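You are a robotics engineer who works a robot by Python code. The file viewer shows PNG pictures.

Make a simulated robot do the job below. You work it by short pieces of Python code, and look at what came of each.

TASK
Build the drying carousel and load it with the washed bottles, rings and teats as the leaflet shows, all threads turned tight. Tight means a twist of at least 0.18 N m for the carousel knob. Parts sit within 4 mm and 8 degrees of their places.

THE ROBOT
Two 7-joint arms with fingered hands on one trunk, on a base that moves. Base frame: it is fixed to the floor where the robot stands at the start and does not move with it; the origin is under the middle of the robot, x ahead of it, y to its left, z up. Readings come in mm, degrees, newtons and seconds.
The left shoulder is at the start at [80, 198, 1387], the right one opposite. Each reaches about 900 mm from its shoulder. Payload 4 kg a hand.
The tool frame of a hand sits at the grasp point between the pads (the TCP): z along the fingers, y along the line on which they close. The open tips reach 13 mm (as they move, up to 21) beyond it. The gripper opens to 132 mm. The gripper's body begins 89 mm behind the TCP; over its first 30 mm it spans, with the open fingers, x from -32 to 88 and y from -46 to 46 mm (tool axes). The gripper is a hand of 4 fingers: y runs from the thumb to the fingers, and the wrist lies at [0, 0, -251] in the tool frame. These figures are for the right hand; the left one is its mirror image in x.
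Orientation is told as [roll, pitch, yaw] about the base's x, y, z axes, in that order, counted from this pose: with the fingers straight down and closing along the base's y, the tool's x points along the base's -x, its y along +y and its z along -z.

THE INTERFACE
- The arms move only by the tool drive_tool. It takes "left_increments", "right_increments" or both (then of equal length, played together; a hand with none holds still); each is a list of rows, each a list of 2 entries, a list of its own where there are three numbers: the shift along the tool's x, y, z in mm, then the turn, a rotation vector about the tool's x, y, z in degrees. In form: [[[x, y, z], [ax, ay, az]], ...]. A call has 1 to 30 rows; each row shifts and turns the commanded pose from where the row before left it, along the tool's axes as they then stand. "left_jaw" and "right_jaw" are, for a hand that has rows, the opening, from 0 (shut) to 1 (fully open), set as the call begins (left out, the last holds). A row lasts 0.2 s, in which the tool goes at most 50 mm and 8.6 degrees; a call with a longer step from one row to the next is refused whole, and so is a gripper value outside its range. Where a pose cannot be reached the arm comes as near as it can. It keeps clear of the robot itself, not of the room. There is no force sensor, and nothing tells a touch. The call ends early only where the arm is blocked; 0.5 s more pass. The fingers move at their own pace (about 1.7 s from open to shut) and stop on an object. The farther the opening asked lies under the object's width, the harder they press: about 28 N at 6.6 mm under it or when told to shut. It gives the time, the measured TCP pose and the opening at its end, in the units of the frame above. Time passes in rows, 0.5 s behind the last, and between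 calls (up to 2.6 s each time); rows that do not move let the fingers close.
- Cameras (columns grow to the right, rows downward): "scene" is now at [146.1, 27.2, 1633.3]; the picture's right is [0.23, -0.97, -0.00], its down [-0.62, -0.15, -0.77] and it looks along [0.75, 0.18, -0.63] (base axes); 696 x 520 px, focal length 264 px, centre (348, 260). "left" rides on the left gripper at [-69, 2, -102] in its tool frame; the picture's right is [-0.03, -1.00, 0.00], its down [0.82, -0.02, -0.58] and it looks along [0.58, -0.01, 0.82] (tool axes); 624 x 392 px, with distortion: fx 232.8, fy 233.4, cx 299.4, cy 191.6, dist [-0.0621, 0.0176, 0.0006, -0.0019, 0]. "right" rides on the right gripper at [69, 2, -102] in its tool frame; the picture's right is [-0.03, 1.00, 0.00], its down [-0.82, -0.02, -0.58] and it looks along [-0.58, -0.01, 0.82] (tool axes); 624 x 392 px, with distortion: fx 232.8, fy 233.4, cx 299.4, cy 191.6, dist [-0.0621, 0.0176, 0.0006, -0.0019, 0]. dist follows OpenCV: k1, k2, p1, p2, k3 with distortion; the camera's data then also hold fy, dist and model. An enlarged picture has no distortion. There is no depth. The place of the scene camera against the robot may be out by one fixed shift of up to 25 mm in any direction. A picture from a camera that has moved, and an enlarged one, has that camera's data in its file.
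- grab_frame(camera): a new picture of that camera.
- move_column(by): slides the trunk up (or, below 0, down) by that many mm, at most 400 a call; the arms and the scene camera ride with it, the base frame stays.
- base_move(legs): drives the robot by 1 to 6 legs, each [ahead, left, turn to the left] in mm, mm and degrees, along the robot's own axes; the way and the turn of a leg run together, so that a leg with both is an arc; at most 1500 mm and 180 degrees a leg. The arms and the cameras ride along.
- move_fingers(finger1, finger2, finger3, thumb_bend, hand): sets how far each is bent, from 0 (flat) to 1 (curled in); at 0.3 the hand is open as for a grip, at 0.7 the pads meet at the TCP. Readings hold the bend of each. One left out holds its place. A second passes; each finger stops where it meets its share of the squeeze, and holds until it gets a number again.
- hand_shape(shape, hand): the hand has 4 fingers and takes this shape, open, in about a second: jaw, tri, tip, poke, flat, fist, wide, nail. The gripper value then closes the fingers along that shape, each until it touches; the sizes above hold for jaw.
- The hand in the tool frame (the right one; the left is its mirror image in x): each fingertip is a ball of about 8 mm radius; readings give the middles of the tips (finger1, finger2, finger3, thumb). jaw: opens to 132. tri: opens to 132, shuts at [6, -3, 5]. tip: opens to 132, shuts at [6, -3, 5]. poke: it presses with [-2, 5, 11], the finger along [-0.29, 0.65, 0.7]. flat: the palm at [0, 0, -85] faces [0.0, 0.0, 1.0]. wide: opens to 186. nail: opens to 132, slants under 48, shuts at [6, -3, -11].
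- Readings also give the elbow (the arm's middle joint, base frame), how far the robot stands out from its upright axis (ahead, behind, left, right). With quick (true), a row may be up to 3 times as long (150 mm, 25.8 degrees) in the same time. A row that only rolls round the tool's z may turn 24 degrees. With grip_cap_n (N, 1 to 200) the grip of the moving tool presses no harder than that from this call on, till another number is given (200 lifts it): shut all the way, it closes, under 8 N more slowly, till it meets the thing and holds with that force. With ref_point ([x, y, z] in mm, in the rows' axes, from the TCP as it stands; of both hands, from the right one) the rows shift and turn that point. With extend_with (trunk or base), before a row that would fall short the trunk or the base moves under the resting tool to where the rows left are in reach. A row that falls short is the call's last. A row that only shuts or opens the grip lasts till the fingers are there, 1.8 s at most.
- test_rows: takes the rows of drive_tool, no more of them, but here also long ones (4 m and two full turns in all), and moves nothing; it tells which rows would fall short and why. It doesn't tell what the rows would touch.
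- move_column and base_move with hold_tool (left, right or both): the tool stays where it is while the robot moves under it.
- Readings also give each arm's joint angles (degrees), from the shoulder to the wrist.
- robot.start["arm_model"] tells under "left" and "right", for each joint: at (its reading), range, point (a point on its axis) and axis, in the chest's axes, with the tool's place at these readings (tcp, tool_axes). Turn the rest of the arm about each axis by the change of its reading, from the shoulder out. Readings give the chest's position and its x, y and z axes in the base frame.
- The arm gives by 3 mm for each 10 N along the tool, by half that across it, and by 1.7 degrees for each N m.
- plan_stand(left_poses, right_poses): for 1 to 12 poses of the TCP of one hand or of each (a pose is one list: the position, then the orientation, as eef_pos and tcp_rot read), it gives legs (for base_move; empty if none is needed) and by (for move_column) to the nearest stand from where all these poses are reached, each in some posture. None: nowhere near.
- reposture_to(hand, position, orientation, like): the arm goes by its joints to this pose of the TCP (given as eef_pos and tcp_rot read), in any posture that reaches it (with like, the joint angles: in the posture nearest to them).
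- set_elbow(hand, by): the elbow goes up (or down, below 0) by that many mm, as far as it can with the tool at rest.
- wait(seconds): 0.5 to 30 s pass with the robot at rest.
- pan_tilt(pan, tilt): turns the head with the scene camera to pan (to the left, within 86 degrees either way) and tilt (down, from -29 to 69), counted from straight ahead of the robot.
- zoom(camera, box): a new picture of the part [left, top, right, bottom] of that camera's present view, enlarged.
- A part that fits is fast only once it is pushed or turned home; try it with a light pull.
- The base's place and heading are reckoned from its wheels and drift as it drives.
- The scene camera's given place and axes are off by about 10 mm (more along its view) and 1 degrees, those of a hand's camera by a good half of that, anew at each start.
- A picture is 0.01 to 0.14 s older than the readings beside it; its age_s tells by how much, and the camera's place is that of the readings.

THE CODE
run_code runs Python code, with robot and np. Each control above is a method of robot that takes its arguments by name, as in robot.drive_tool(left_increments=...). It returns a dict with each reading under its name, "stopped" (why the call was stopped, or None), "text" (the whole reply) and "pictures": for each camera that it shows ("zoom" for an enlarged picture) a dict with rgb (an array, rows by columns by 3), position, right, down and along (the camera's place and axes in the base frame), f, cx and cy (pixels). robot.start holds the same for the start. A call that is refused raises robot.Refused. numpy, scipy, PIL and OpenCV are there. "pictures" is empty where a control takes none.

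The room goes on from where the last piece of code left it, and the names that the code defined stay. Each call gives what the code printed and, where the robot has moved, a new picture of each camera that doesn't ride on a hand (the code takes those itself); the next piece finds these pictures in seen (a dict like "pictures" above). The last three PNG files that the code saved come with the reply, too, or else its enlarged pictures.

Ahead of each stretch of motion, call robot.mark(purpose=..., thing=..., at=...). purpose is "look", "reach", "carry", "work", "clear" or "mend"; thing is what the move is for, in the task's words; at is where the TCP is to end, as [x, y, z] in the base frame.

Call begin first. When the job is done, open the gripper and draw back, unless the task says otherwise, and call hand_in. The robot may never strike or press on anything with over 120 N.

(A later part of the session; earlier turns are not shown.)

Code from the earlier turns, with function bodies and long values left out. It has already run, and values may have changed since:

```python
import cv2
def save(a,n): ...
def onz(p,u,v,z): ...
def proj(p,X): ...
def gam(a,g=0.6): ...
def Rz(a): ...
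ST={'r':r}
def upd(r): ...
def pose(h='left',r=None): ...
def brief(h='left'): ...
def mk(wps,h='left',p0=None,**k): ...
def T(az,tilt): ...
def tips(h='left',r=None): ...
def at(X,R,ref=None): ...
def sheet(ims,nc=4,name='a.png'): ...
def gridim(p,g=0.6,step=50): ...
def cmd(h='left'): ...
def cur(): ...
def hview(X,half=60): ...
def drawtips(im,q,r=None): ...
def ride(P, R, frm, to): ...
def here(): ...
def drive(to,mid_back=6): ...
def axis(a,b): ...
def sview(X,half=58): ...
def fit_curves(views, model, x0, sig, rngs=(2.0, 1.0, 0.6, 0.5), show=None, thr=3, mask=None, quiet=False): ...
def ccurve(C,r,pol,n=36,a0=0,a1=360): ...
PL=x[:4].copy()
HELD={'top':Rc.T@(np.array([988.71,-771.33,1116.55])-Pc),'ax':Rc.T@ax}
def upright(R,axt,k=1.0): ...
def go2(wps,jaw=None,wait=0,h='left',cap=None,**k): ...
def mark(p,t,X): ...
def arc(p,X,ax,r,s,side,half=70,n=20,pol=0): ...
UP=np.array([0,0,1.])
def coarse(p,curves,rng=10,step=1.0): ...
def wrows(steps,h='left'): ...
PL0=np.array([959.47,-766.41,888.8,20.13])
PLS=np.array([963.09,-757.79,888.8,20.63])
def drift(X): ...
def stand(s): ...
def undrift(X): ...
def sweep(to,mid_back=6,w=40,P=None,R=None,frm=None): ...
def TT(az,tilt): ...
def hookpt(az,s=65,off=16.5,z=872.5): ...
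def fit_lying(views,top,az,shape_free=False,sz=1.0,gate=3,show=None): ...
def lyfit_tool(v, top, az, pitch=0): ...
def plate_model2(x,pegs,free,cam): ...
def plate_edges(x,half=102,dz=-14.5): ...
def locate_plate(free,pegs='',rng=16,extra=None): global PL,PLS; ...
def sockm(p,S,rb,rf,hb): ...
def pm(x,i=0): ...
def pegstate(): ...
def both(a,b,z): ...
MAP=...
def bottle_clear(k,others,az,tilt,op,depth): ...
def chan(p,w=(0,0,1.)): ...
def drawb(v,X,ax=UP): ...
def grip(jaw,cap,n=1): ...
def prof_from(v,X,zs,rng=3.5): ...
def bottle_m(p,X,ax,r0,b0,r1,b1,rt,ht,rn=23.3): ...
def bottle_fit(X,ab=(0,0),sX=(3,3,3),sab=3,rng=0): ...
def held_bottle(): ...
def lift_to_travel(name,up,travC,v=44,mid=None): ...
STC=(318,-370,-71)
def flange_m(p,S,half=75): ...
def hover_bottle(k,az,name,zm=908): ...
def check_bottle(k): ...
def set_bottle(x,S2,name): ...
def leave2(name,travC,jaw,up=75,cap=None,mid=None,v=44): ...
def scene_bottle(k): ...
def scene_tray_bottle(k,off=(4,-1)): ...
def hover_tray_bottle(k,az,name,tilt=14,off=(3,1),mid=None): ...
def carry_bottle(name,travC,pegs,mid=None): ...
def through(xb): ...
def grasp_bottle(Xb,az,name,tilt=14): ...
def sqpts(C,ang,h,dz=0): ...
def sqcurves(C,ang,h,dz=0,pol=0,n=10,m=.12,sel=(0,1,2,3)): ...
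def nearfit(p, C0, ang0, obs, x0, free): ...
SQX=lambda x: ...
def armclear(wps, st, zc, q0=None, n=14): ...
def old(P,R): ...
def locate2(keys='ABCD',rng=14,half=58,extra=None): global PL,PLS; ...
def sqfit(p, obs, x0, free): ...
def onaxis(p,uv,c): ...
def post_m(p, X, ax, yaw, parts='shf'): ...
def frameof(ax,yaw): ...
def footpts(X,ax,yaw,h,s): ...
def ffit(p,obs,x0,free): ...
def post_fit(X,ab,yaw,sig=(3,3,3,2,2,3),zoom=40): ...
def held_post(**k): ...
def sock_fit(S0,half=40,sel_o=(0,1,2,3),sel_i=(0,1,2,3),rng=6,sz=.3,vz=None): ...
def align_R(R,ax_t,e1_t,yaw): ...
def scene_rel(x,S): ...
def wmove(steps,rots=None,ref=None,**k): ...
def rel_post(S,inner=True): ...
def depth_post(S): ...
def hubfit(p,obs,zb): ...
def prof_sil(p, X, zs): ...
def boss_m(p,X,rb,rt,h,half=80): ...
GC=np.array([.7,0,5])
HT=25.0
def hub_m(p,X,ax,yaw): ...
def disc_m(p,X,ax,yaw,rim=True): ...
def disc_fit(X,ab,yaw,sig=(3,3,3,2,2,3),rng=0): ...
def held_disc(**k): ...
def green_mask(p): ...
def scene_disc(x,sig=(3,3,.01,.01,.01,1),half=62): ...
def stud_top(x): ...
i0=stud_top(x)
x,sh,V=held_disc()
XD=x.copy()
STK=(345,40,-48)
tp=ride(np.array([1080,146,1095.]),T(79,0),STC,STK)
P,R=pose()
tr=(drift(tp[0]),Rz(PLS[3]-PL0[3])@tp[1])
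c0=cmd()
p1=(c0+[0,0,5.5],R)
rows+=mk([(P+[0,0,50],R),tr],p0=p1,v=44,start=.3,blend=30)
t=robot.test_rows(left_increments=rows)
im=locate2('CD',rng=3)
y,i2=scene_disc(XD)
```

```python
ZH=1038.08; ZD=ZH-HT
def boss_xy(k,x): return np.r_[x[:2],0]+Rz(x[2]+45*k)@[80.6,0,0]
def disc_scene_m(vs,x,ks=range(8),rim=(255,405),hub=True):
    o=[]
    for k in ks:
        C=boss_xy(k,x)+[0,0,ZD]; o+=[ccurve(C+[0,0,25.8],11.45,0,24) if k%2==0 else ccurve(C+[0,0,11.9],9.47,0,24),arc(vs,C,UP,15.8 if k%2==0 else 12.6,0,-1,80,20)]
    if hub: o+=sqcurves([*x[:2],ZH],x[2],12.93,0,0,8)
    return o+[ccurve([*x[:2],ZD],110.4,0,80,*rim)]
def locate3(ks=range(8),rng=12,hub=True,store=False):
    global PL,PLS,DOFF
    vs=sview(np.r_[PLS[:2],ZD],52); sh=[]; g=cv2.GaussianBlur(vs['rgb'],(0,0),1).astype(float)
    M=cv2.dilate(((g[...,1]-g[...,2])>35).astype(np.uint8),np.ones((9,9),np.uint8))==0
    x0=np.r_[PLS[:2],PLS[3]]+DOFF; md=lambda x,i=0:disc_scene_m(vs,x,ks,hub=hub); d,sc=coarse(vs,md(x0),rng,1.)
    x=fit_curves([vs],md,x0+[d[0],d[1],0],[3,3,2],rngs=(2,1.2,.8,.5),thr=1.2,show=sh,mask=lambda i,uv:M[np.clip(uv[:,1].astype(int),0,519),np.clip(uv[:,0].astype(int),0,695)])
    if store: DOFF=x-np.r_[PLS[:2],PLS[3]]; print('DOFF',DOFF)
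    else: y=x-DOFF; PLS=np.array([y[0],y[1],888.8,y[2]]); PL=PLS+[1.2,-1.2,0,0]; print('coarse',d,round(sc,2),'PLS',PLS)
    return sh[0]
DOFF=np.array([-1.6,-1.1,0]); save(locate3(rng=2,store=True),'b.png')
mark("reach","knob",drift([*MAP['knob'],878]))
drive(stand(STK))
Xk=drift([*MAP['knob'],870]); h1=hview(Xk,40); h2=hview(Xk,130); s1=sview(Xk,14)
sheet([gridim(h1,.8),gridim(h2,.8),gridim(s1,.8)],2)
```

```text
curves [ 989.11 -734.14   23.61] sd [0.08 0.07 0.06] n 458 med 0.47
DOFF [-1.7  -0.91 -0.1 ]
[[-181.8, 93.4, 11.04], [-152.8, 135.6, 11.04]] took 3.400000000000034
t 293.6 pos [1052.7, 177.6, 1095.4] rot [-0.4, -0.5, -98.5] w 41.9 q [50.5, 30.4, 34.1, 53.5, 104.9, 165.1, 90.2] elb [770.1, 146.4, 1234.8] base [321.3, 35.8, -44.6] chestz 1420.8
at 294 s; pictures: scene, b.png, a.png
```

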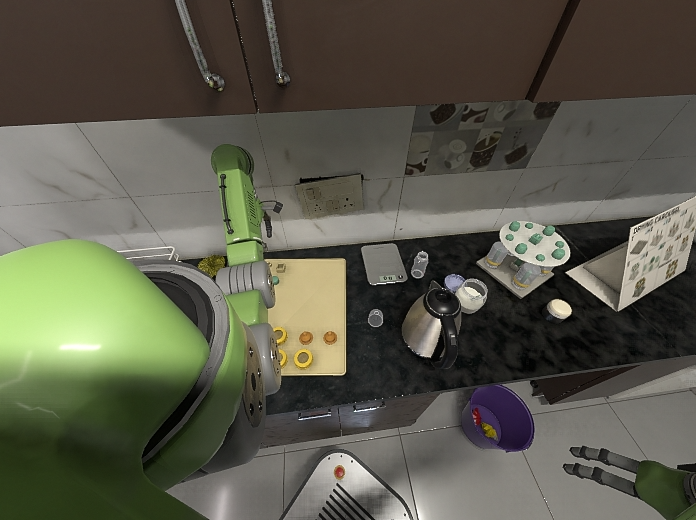

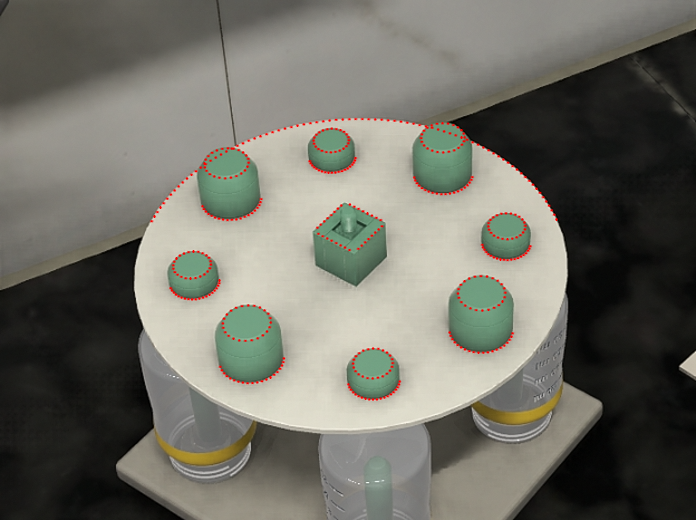

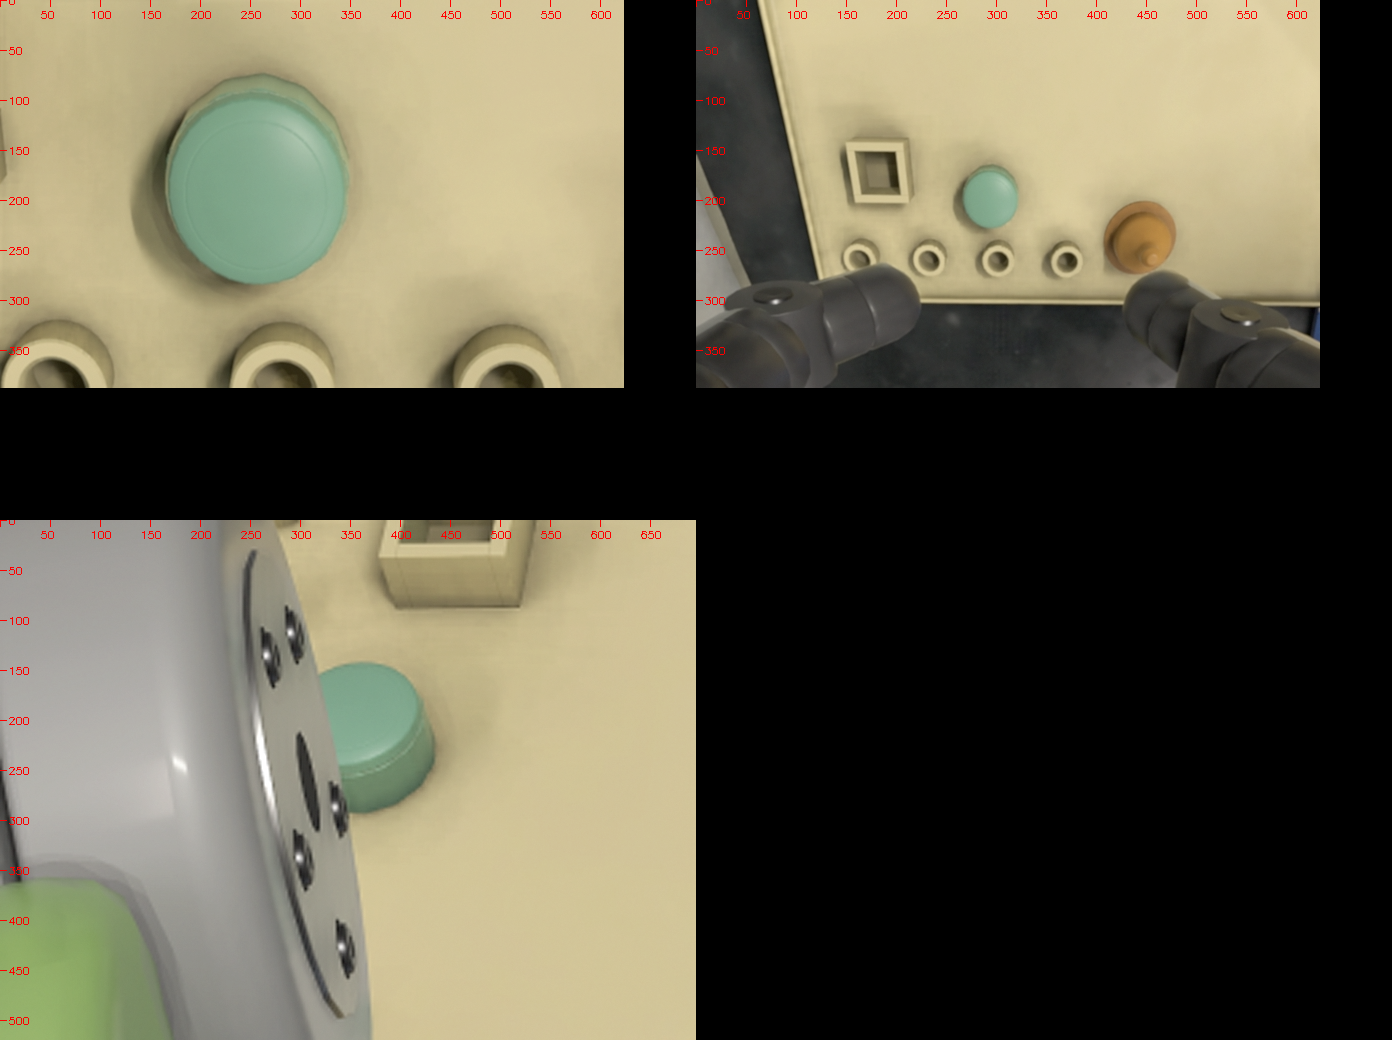

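```python
def knob_m(p,X,ax,r,h,r2,h2): return [arc(p,X,ax,r,0,-1,75,24),arc(p,X,ax,r2,h2,1,80,24),arc(p,X,ax,r2,h,-1,70,20)]
sh=[]; c0=onz(h1,257,188,877)[:2]; print(c0)
xk=fit_curves([h1],lambda x,i:knob_m(h1,np.r_[x[:2],861],UP,x[2],x[3],x[4],x[3]+1),[*c0,16.5,14,16],[3,3,2,4,2],rngs=(1.5,1,.6,.4),thr=1,show=sh)
c1=onz(s1,365,195,877)[:2]
def mds(x,i=0):
    o=knob_m(s1,np.r_[x[:2],861],UP,x[2],x[3],x[4],x[5]); k=[proj(s1,a[0])[:,0]>348 for a in o]; return o
xs=fit_curves([s1],mds,[*c1,16.3,14,16,15],[3,3,.3,4,.3,4],rngs=(1.5,1,.6,.4),thr=1,show=sh,mask=lambda i,uv:uv[:,0]>318+(uv[:,1]-150)*.27)
sheet(sh,2)
for uv in ((233,259),(301,260),(371,261),(183,172),(452,253)): X=onz(h2,*uv,875 if uv[0]<400 else 898); print(uv,X[:2],undrift(X)[:2],X[:2]-xk[:2])
```

```text
[1069.43  183.02]
curves [1069.44  183.06   15.46   11.56   16.69] sd [0.15 0.36 0.3  1.74 0.12] n 73 med 0.72
curves [1073.15  185.29   16.32   13.62   15.92   16.54] sd [0.31 0.22 0.26 0.54 0.26 0.54] n 48 med 0.37
(233, 259) [1112.12  212.91] [1139.62  170.31] [42.68 29.85]
(301, 260) [1071.15  218.61] [1099.08  178.56] [ 1.7  35.56]
(371, 261) [1028.76  224.5 ] [1057.15  187.08] [-40.68  41.44]
(183, 172) [1128.81  161.95] [1153.1   118.41] [ 59.37 -21.11]
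(452, 253) [984.31 217.81] [1012.36  183.18] [-85.13  34.76]
at 294 s; pictures: a.png
```

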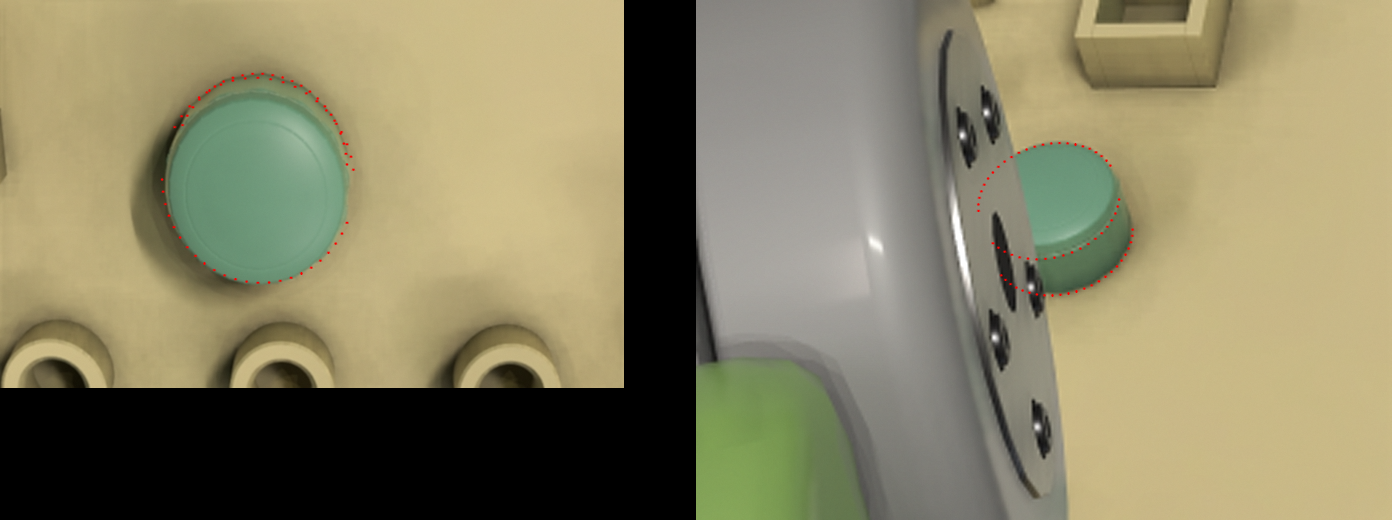

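```python
cK=np.array([1069.7,183.3]); w=at([*cK,872+26],T(85,0),GC); mark("reach","knob",w[0]-[0,0,26])
ws=[(w[0]+[0,0,60],w[1]),w]
t=robot.test_rows(left_increments=mk(ws+[(w[0]-[0,0,27],w[1])],p0=(cmd(),pose()[1]),v=42,end=.12,blend=40)); print(t['text'][:60])
go2(ws,jaw=.235,cap=14,v=42,end=.12,blend=40)
Xk=np.r_[cK,870]; h1=hview(Xk,52); h2=hview(Xk,150); i2=gam(h2['rgb'],.8).copy(); drawtips(i2,h2); sheet([gridim(h1,.8),i2],2); print(cmd()-cur()[0])
```

```text
every row is in reach
left fingertips at the last pose, as n
rows 8 err [ 1.86 -1.6   2.2 ] [ 0.09 -0.11  0.1 ]
t 295.7 pos [1071.5, 181.0, 905.2] rot [0.1, 0.1, -94.9] w 30.8 q [50.8, 41.4, 0.0, 48.6, 144.8, 109.2, 133.7] elb [764.6, 148.4, 1192.1] base [321.3, 35.7, -44.6] chestz 1422.0
[-0.23  1.65 -2.21]
at 296 s; pictures: scene, a.png
```

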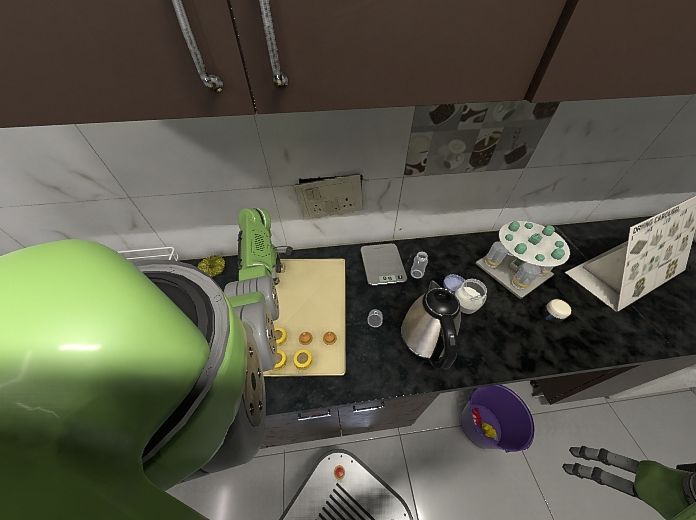

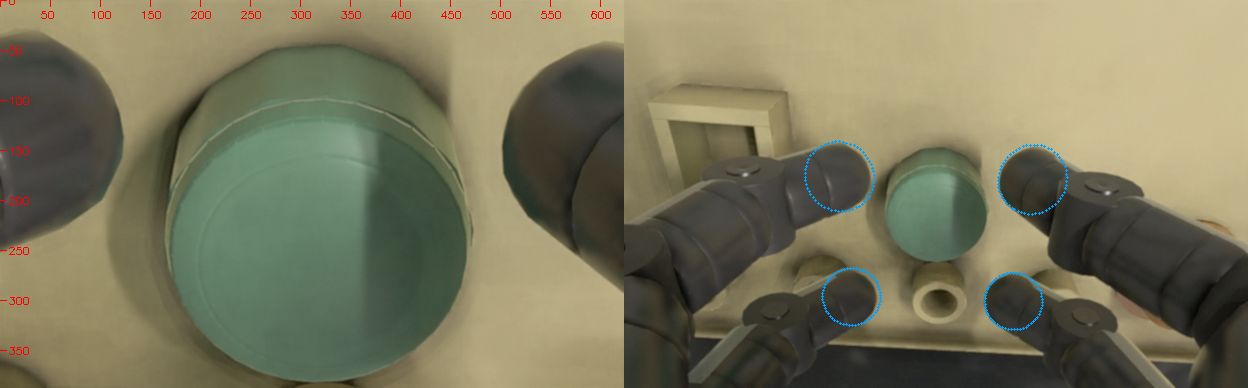

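```python
def cring(X,ax,r,s,n=36):
    F=frameof(ax,0); t=np.radians(np.linspace(0,360,n,endpoint=False))[:,None]; return (X+ax*s+r*(np.cos(t)*F[:,0]+np.sin(t)*F[:,1]),-np.sin(t)*F[:,0]+np.cos(t)*F[:,1],0)
print(onz(h1,320,246,877),onz(h1,320,44,861),onz(h1,320,381,877),onz(h1,320,116,877),onz(h1,320,155,878),onz(h1,320,99,874))
c0=onz(h1,320,257,877)[:2]; sh=[]
md=lambda x,i=0:[arc(h1,np.r_[x[:2],861],UP,x[2],0,-1,65,30),cring(np.r_[x[:2],861],UP,x[3],x[4],60)]
xk=fit_curves([h1],md,[*c0,16.1,15.7,16],[3,3,.3,2,4],rngs=(1.2,.8,.5,.3),thr=1,show=sh); save(sh[0],'a.png')
```

```text
[1068.97  185.65  877.  ] [1067.99  170.01  861.  ] [1069.89  202.34  877.  ] [1068.19  171.5   877.  ] [1068.39  175.13  878.  ] [1068.14  170.96  874.  ]
curves [1069.17  186.06   16.09   16.08   15.99] sd [0.09 0.3  0.23 0.1  0.6 ] n 95 med 0.65
at 296 s; pictures: a.png
```

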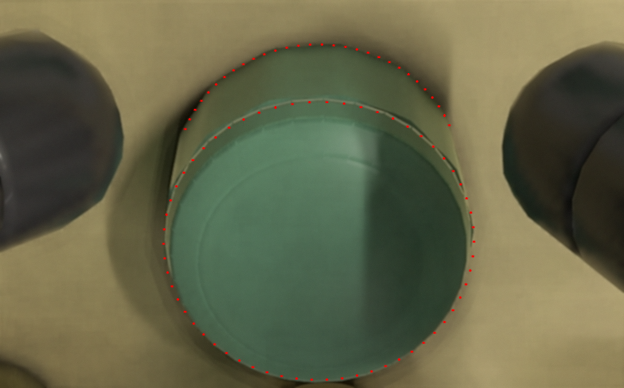

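```python
cK=np.array([1069.1,185.6]); w=at([*cK,872.8],T(85,0),GC); mark("reach","knob",w[0])
go2([(w[0]+[0,0,14],w[1]),w],v=12,end=.25,blend=6)
def knob_fit(X,ab=(0,0),sig=(3,3,3,.01,.01),rng=0,half=60):
    v=hview(X+[0,0,10],half); sh=[]; M=green_mask(v)
    def md(x,i=0):
        a=axis(*x[3:5]); return [arc(v,x[:3],a,16.1,0,-1,40,16),arc(v,x[:3],a,16.1,15.1,-1,60,24),arc(v,x[:3],a,15.55,KH,1,100,40),cring(x[:3],a,12.6,KH+1.3,30)]
    x0=np.r_[X,ab]
    if rng: d,sc=coarse(v,md(x0),rng,.4); x0[:3]+=d
    x=fit_curves([v],md,x0,sig,rngs=(1.2,.8,.5,.3),thr=.8,show=sh); P,R=v['P'],v['R']; HELD.update(tip=R.T@(x[:3]-P),ax=R.T@axis(*x[3:5])); print('knob base in tool',HELD['tip'],HELD['ax']); return x,gam(sh[0],.8),v
KH=18.0
x,im,v=knob_fit(np.r_[cK,861.5],rng=3); drawtips(im,v); save(im,'a.png'); print(cmd()-cur()[0],tips()[:,2])
```

```text
rows 5 err [-2.14  1.4   0.5 ] [ 0.09 -0.11 -0.  ]
t 296.9 pos [1066.9, 186.3, 878.3] rot [0.1, 0.1, -95.0] w 30.8 q [51.2, 43.3, -3.0, 44.5, 148.2, 102.0, 136.6] elb [770.3, 152.0, 1198.1] base [321.3, 35.7, -44.6] chestz 1422.0
curves [1069.83  186.66  859.51   -0.      0.  ] sd [0.08 0.21 0.32 0.01 0.01] n 104 med 0.54
knob base in tool [ 2.29  2.28 19.07] [ 0.  0. -1.]
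[ 1.64 -0.43 -0.48] [873.21 873.37 873.59 873.23]
at 297 s; pictures: scene, a.png
```

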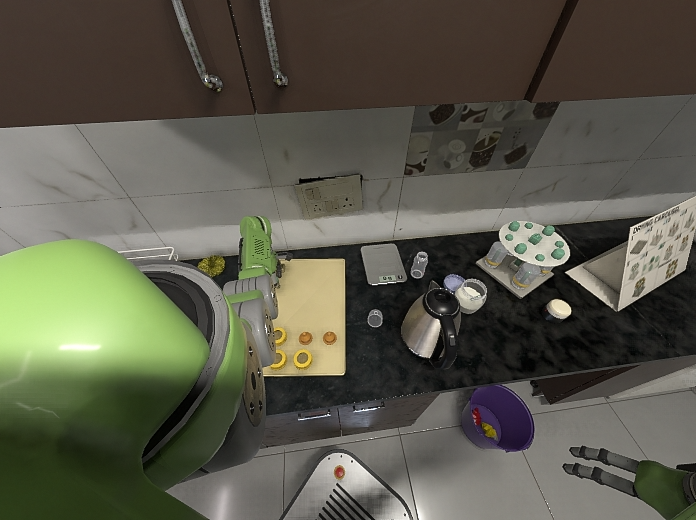

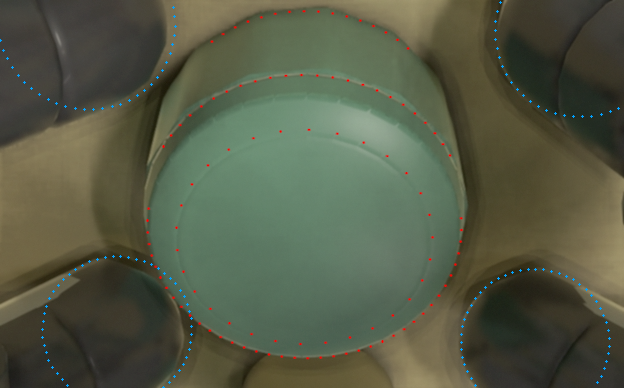

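```python
wmove([[.8,1.2,-2.3]]); grip(0.0,14)
x,im,v=knob_fit(x[:3],rng=4,sig=(3,3,3,1,1)); drawtips(im,v); save(im,'a.png'); print(cmd()-cur()[0],tips()[:,2])
```

```text
t 297.5 pos [1068.9, 185.5, 878.2] rot [0.2, 0.2, -94.9] w 30.9 q [51.3, 44.1, -3.4, 43.5, 148.7, 100.9, 137.1] elb [765.5, 150.2, 1196.5] base [321.3, 35.6, -44.6] chestz 1421.3
grip 298.2 18.6 [[-18.4, 16.8, 4.6], [17.3, 17.3, 4.6], [18.1, -20.4, 5.6], [-20.0, -16.1, 5.6]]
curves [1069.09  186.24  860.61   -0.01    0.86] sd [0.18 0.27 0.33 0.67 0.48] n 104 med 0.5
knob base in tool [ 0.99  1.4  18.25] [ 0.02 -0.   -1.  ]
[ 1.86  1.28 -2.08] [872.84 872.96 871.96 871.83]
at 298 s; pictures: scene, a.png
```

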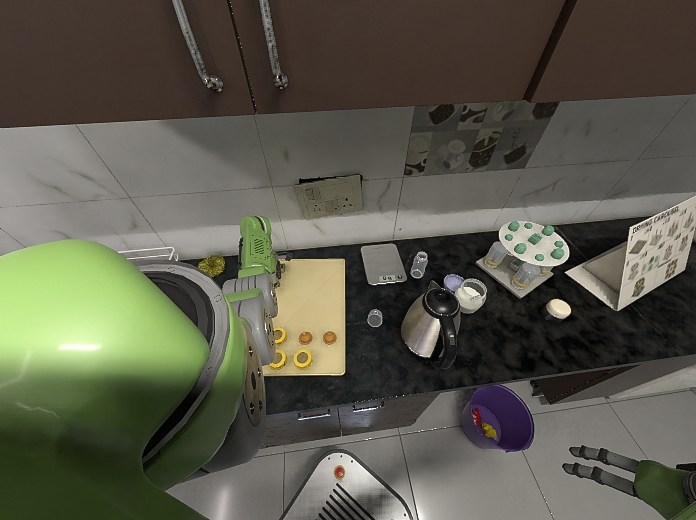

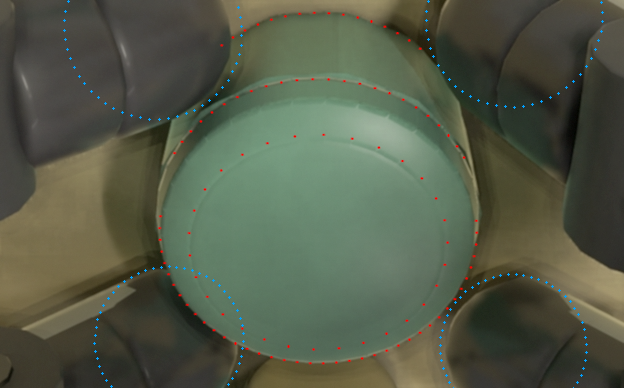

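```python
r=upd(robot.wait(seconds=.5)); print(r['left_fingertips'],r['left_bend']); brief()
x,im,v=knob_fit(x[:3],rng=4,sig=(3,3,3,1,1)); drawtips(im,v); h2=hview(x[:3]+[0,0,10],170); i2=gam(h2['rgb'],.7).copy(); drawtips(i2,h2); sheet([im,i2],2); print(cmd()-cur()[0],tips()[:,2])
```

```text
[[-18.9, 13.9, 6.0], [18.3, 12.7, 6.3], [17.8, -19.8, 5.5], [-19.0, -13.2, 4.4]] [0.66, 0.67, 0.62, 0.67]
t 298.7 pos [1066.7, 186.9, 879.1] rot [-0.1, 0.3, -94.7] w 10.5 q [51.2, 44.2, -3.4, 43.3, 148.3, 101.3, 137.2] elb [765.5, 150.2, 1196.5] base [321.3, 35.7, -44.6] chestz 1422.4
curves [1066.47  188.1   860.83    0.08    0.51] sd [0.19 0.3  0.35 0.67 0.53] n 106 med 0.52
knob base in tool [ 2.78 -0.11 18.96] [ 0.01 -0.   -1.  ]
[ 3.07  0.46 -3.64] [872.98 872.87 873.73 874.62]
at 299 s; pictures: scene, a.png
```

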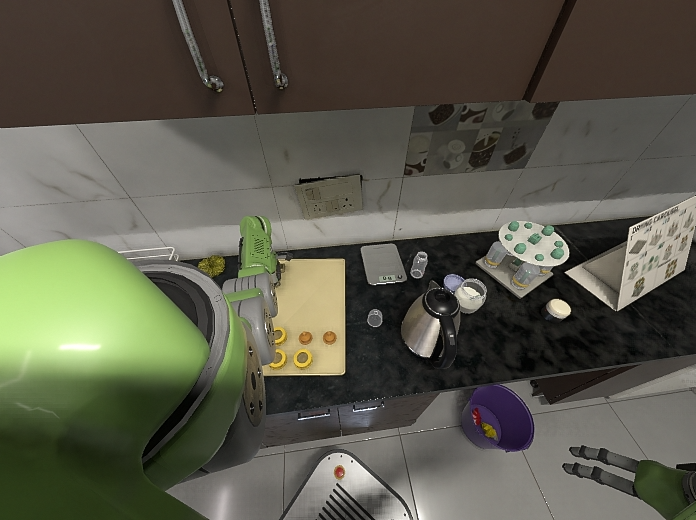

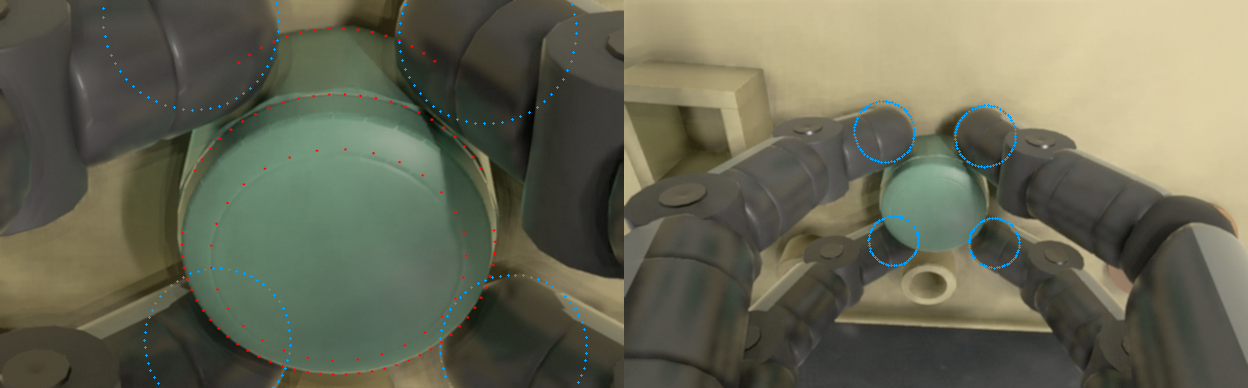

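```python
mark("carry","knob",drift([*PL0[:2],1066]))
wmove([[-1,0,3],[-.5,0,2],[0,0,1],[0,0,3]]); print(ST['r']['left_fingertips'])
P,R=cur(); x,im,v=knob_fit(P+R@[1,0,18.5],rng=4,sig=(3,3,3,1,1)); drawtips(im,v); h2=hview(x[:3]+[0,0,10],170); i2=gam(h2['rgb'],.7).copy(); drawtips(i2,h2); sheet([im,i2],2); print(cmd()-cur()[0],tips()[:,2])
```

```text
t 300.0 pos [1067.6, 185.9, 883.2] rot [0.1, 0.2, -94.9] w 10.0 q [51.3, 42.2, -1.9, 46.1, 147.3, 104.1, 135.6] elb [763.8, 150.6, 1191.3] base [321.3, 35.7, -44.6] chestz 1421.8
[[-18.1, 12.0, 4.1], [18.1, 6.2, 3.0], [18.4, -5.6, 2.8], [-18.8, -10.3, 3.7]]
curves [1067.04  188.84  867.33   -0.25   -0.19] sd [0.2  0.42 0.43 0.7  0.66] n 95 med 0.55
knob base in tool [ 2.73 -0.2  17.71] [-0. -0. -1.]
[0.4  0.42 0.78] [879.06 880.27 880.45 879.42]
at 300 s; pictures: scene, a.png
```

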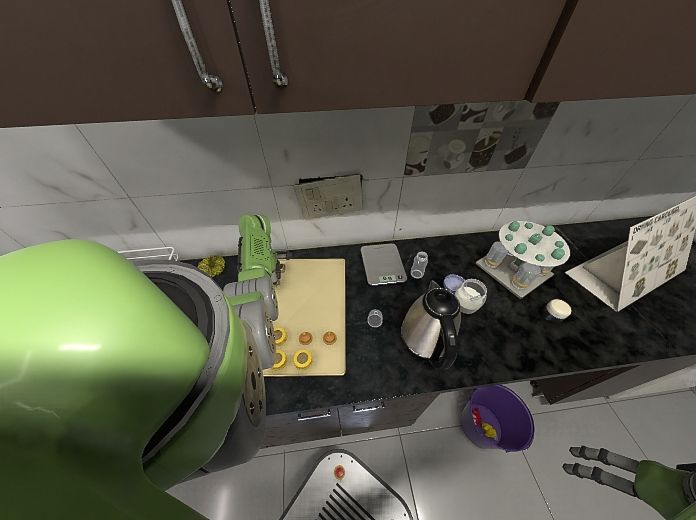

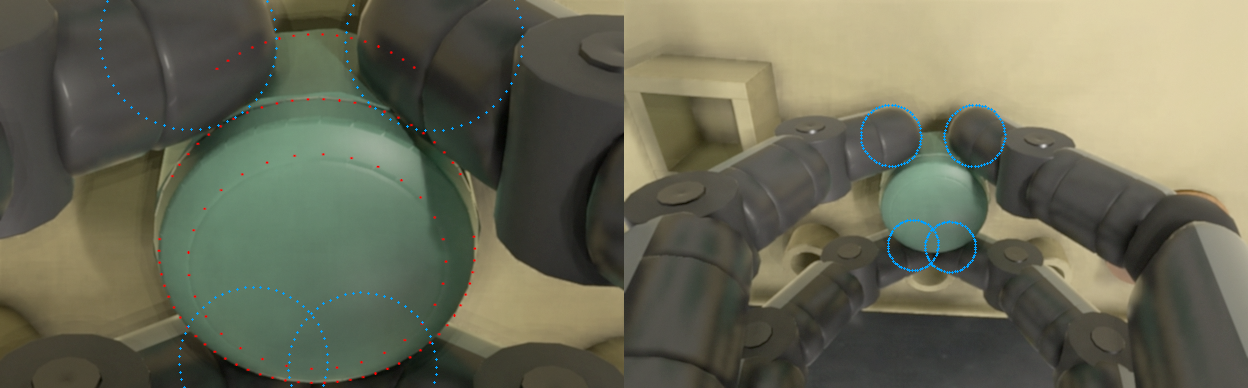

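```python
Pc=np.array([*PL0[:2],1098.]); Rc=T(82,0)
wT=ride(drift(Pc),Rz(PLS[3]-PL0[3])@Rc,here(),stand(STC)); print(wT[0])
P,R=cur(); ws=[(P+[0,0,70],R),wT]
t=robot.test_rows(left_increments=mk(ws,p0=(cmd(),pose()[1]),v=40,start=.3,blend=40)); print(t['text'][:200])
if 'every row is in reach' in t:
    go2(ws,v=40,start=.3,blend=40); print(ST['r']['left_fingertips'])
    P,R=cur(); x,im,v=knob_fit(P+R@HELD['tip'],rng=3,sig=(3,3,3,1,1)); h2=hview(x[:3]+[0,0,10],170); i2=gam(h2['rgb'],.7).copy(); drawtips(i2,h2); sheet([im,i2,sview(x[:3]+[0,0,20],20)['rgb']],2); print(sweep(stand(STC)))
```

```text
[1072.13  -34.15 1098.  ]
every row is in reach
left fingertips at the last pose, as now bent (base frame): [[1089.0, -47.0, 1094.0], [1072.0, -15.0, 1095.0], [1061.0, -19.0, 1095.0], [1067.0, -55.0, 1094.0]]
rows 11 err [-0.63 -0.35  0.  ] [-0.03  0.09 -0.4 ]
t 303.3 pos [1071.5, -34.5, 1098.0] rot [-0.1, 0.0, -72.0] w 8.8 q [29.0, 45.1, 16.8, 54.2, 112.3, 157.0, 145.7] elb [791.5, 46.1, 1247.0] base [321.3, 35.7, -44.6] chestz 1414.2
[[-18.0, 11.0, 4.4], [18.1, 3.8, 2.9], [17.2, -4.6, 2.1], [-20.6, -10.7, 4.6]]
curves [1070.64  -32.99 1080.88    0.15    0.05] sd [0.21 0.29 0.35 0.69 0.57] n 103 med 0.53
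knob base in tool [ 2.12 -0.66 17.06] [-0. -0. -1.]
[(1076, -162, 'wall', 80, 'cab', 49), (1065, -250, 'wall', 86, 'cab', 48), (1049, -338, 'wall', 96, 'cab', 50), (1029, -425, 'wall', 110, 'cab', 54), (1017, -511, 'wall', 116, 'cab', 48), (1002, -597, 'wall', 126, 'cab', 44), (982, -682, 'wall', 140, 'cab', 43), (958, -766, 'wall', 157, 'cab', 45)]
at 303 s; pictures: scene, a.png
```

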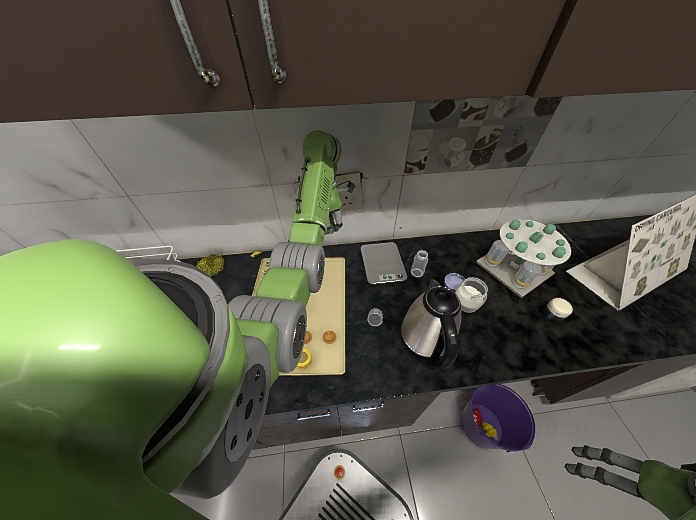

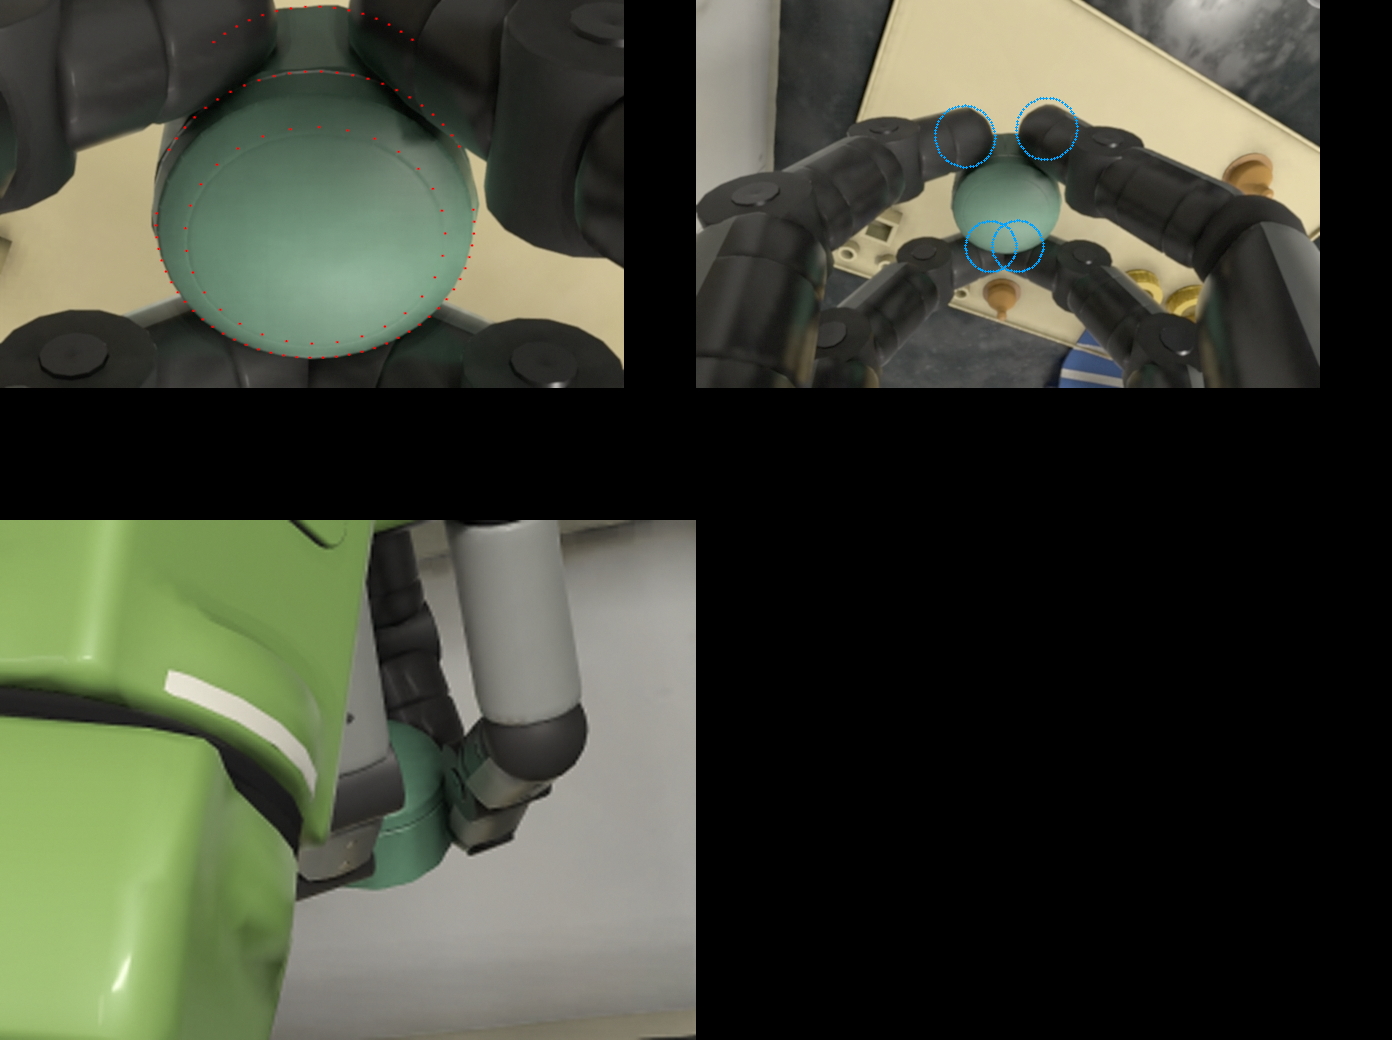

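```python
drive(stand(STC)); im=locate3(ks=(3,4,5,6),hub=False)
P,R=cur(); x,ik_,v=knob_fit(P+R@HELD['tip'],rng=2,sig=(3,3,3,1,1)); h2=hview(np.r_[PLS[:2],1040],200); h1=hview(np.r_[PLS[:2],1040],60); sheet([im,ik_,gam(h2['rgb'],.7),gridim(h1,.7)],2)
```

```text
[[156.9, -135.1, -11.41], [186.2, -90.8, -11.41]] took 3.599999999999966
t 306.9 pos [982.4, -735.4, 1097.0] rot [-0.2, 0.1, -95.1] w 8.8 q [28.9, 44.9, 17.1, 54.2, 112.1, 157.3, 145.5] elb [756.4, -548.6, 1250.2] base [324.5, -374.2, -67.6] chestz 1415.2
curves [ 992.11 -733.23   23.8 ] sd [0.13 0.12 0.1 ] n 209 med 0.45
coarse [4. 0. 0.] 4.26 PLS [ 993.81 -732.32  888.8    23.89]
curves [ 982.14 -733.27 1080.66    0.22    0.21] sd [0.19 0.34 0.37 0.69 0.54] n 101 med 0.44
knob base in tool [ 2.26 -0.62 17.29] [ 0. -0. -1.]
at 307 s; pictures: scene, a.png
```

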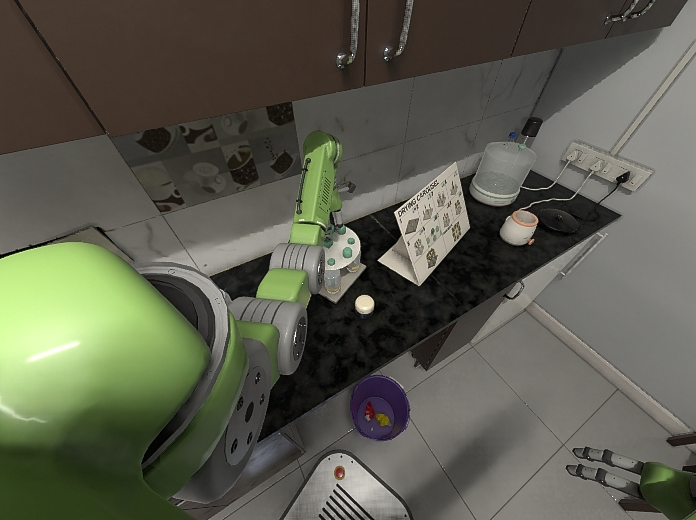

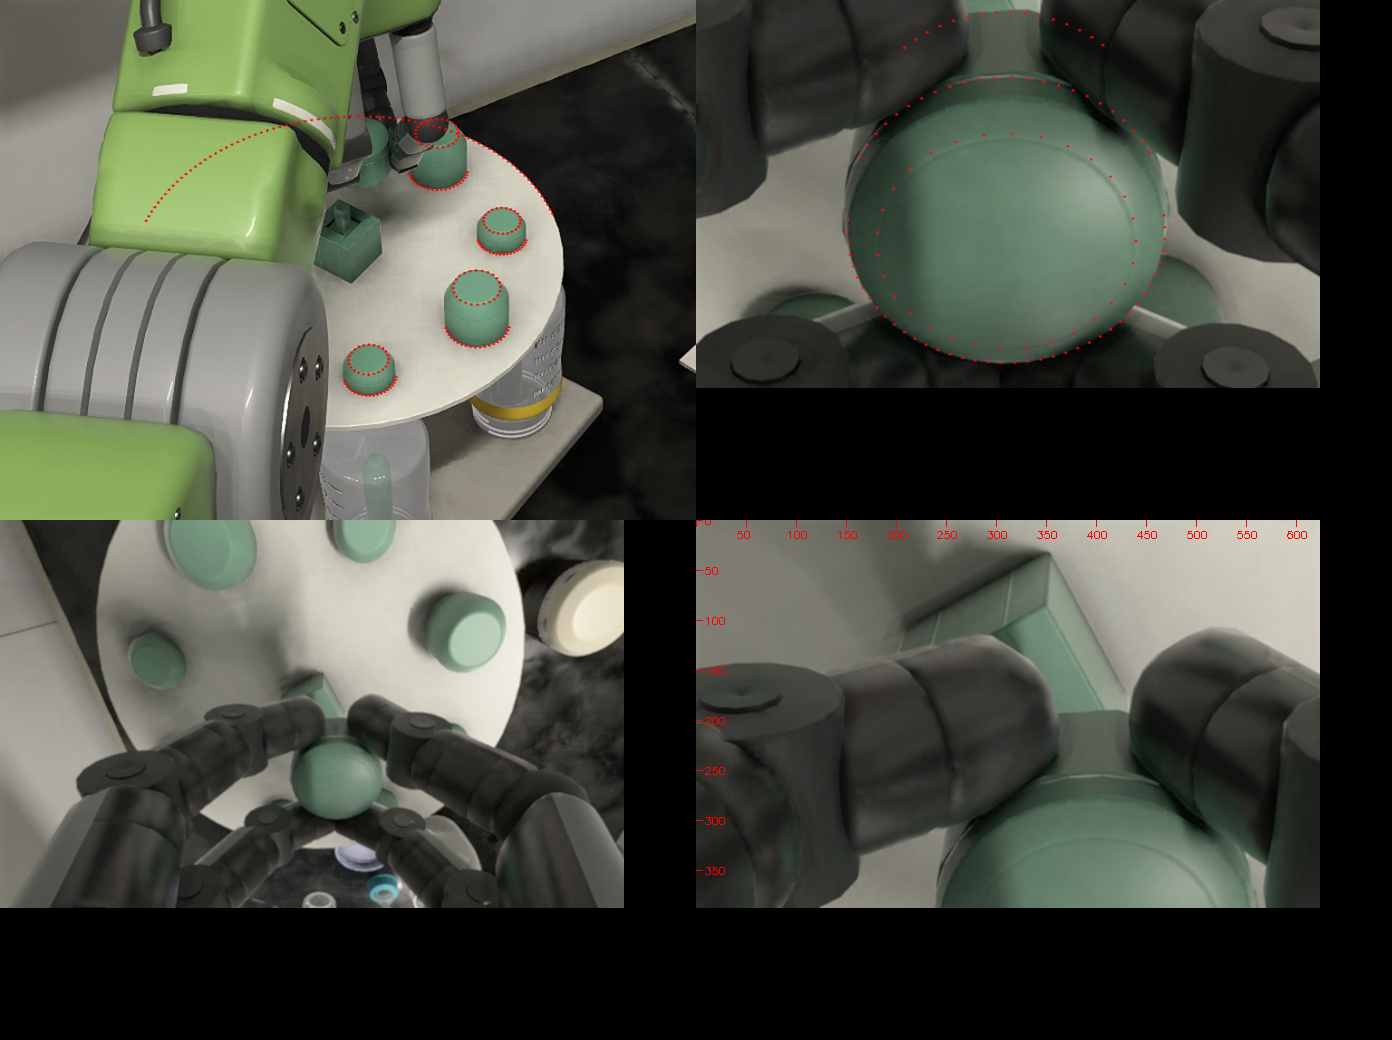

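```python
def disc_hand(x0,sig=(3,3,2,.5,.5,1.5),rng=5,half=230,rimonly=False):
    # x0: hub top centre, tilts, yaw
    v=hview(np.r_[x0[:2],ZD]-cur()[1]@[35,0,0],half); sh=[]; M=green_mask(v)
    md=lambda x,i=0:disc_m(v,x[:3],axis(*x[3:5]),x[5])
    x0=np.array(x0,float)
    if rng: d,sc=coarse(v,md(x0),rng,.7); x0[:3]+=d
    x=fit_curves([v],md,x0,sig,rngs=(2,1.2,.8,.5),thr=1.5,show=sh,mask=lambda i,uv:M[np.clip(uv[:,1].astype(int),0,M.shape[0]-1),np.clip(uv[:,0].astype(int),0,M.shape[1]-1)])
    return x,gam(sh[0],.8)
xd,im=disc_hand([*(PLS[:2]+[1.6,-.2]),ZH,0,0,PLS[3]]); print(xd[:2]-PLS[:2]); save(im,'b.png')
P,R=pose(); Rk=upright(R,HELD['ax'],0.5); w=at([xd[0],xd[1],xd[2]+12.1+3.5],Rk,HELD['tip']); print(w[0]); mark("carry","knob",w[0]-[0,0,8])
go2([(w[0]+[0,0,12],Rk),w],v=12,end=.2,blend=6)
def knob_rel(xd):
    P,R=cur(); x,ik_,v=knob_fit(P+R@HELD['tip'],rng=0,sig=(2,2,2,.7,.7)); xd,im=disc_hand(xd,rng=2)
    print('knob - hub top',x[:3]-xd[:3],'cmd-meas',cmd()-cur()[0]); s1=sview(xd[:3]+[0,0,10],14)['rgb']; sheet([ik_,im,gam(s1,.7)],2); return x,xd
x,xd=knob_rel(xd)
```

```text
curves [ 993.75 -729.53 1039.32   -0.11    0.19   24.33] sd [0.3  0.17 0.57 0.35 0.42 0.19] n 72 med 0.71
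[-0.05  2.79]
[ 994.21 -731.9  1072.2 ]
rows 5 err [ 0.89 -0.2  -0.5 ] [-0.18  0.05 -0.  ]
t 309.0 pos [995.1, -732.1, 1071.7] rot [-0.2, 0.0, -95.1] w 8.8 q [29.8, 48.3, 8.7, 55.3, 120.5, 147.4, 153.1] elb [760.1, -550.6, 1240.9] base [324.6, -374.0, -67.6] chestz 1415.4
curves [ 993.62 -729.79 1055.25    0.07    0.05] sd [0.16 0.34 0.37 0.56 0.5 ] n 98 med 0.38
knob base in tool [ 2.4  -0.7  17.42] [ 0. -0. -1.]
curves [ 993.09 -730.72 1039.46   -0.2     0.38   24.28] sd [0.19 0.16 0.41 0.33 0.3  0.14] n 72 med 0.75
knob - hub top [ 0.53  0.93 15.79] cmd-meas [-0.23  0.42  0.04]
at 309 s; pictures: scene, b.png, a.png
```

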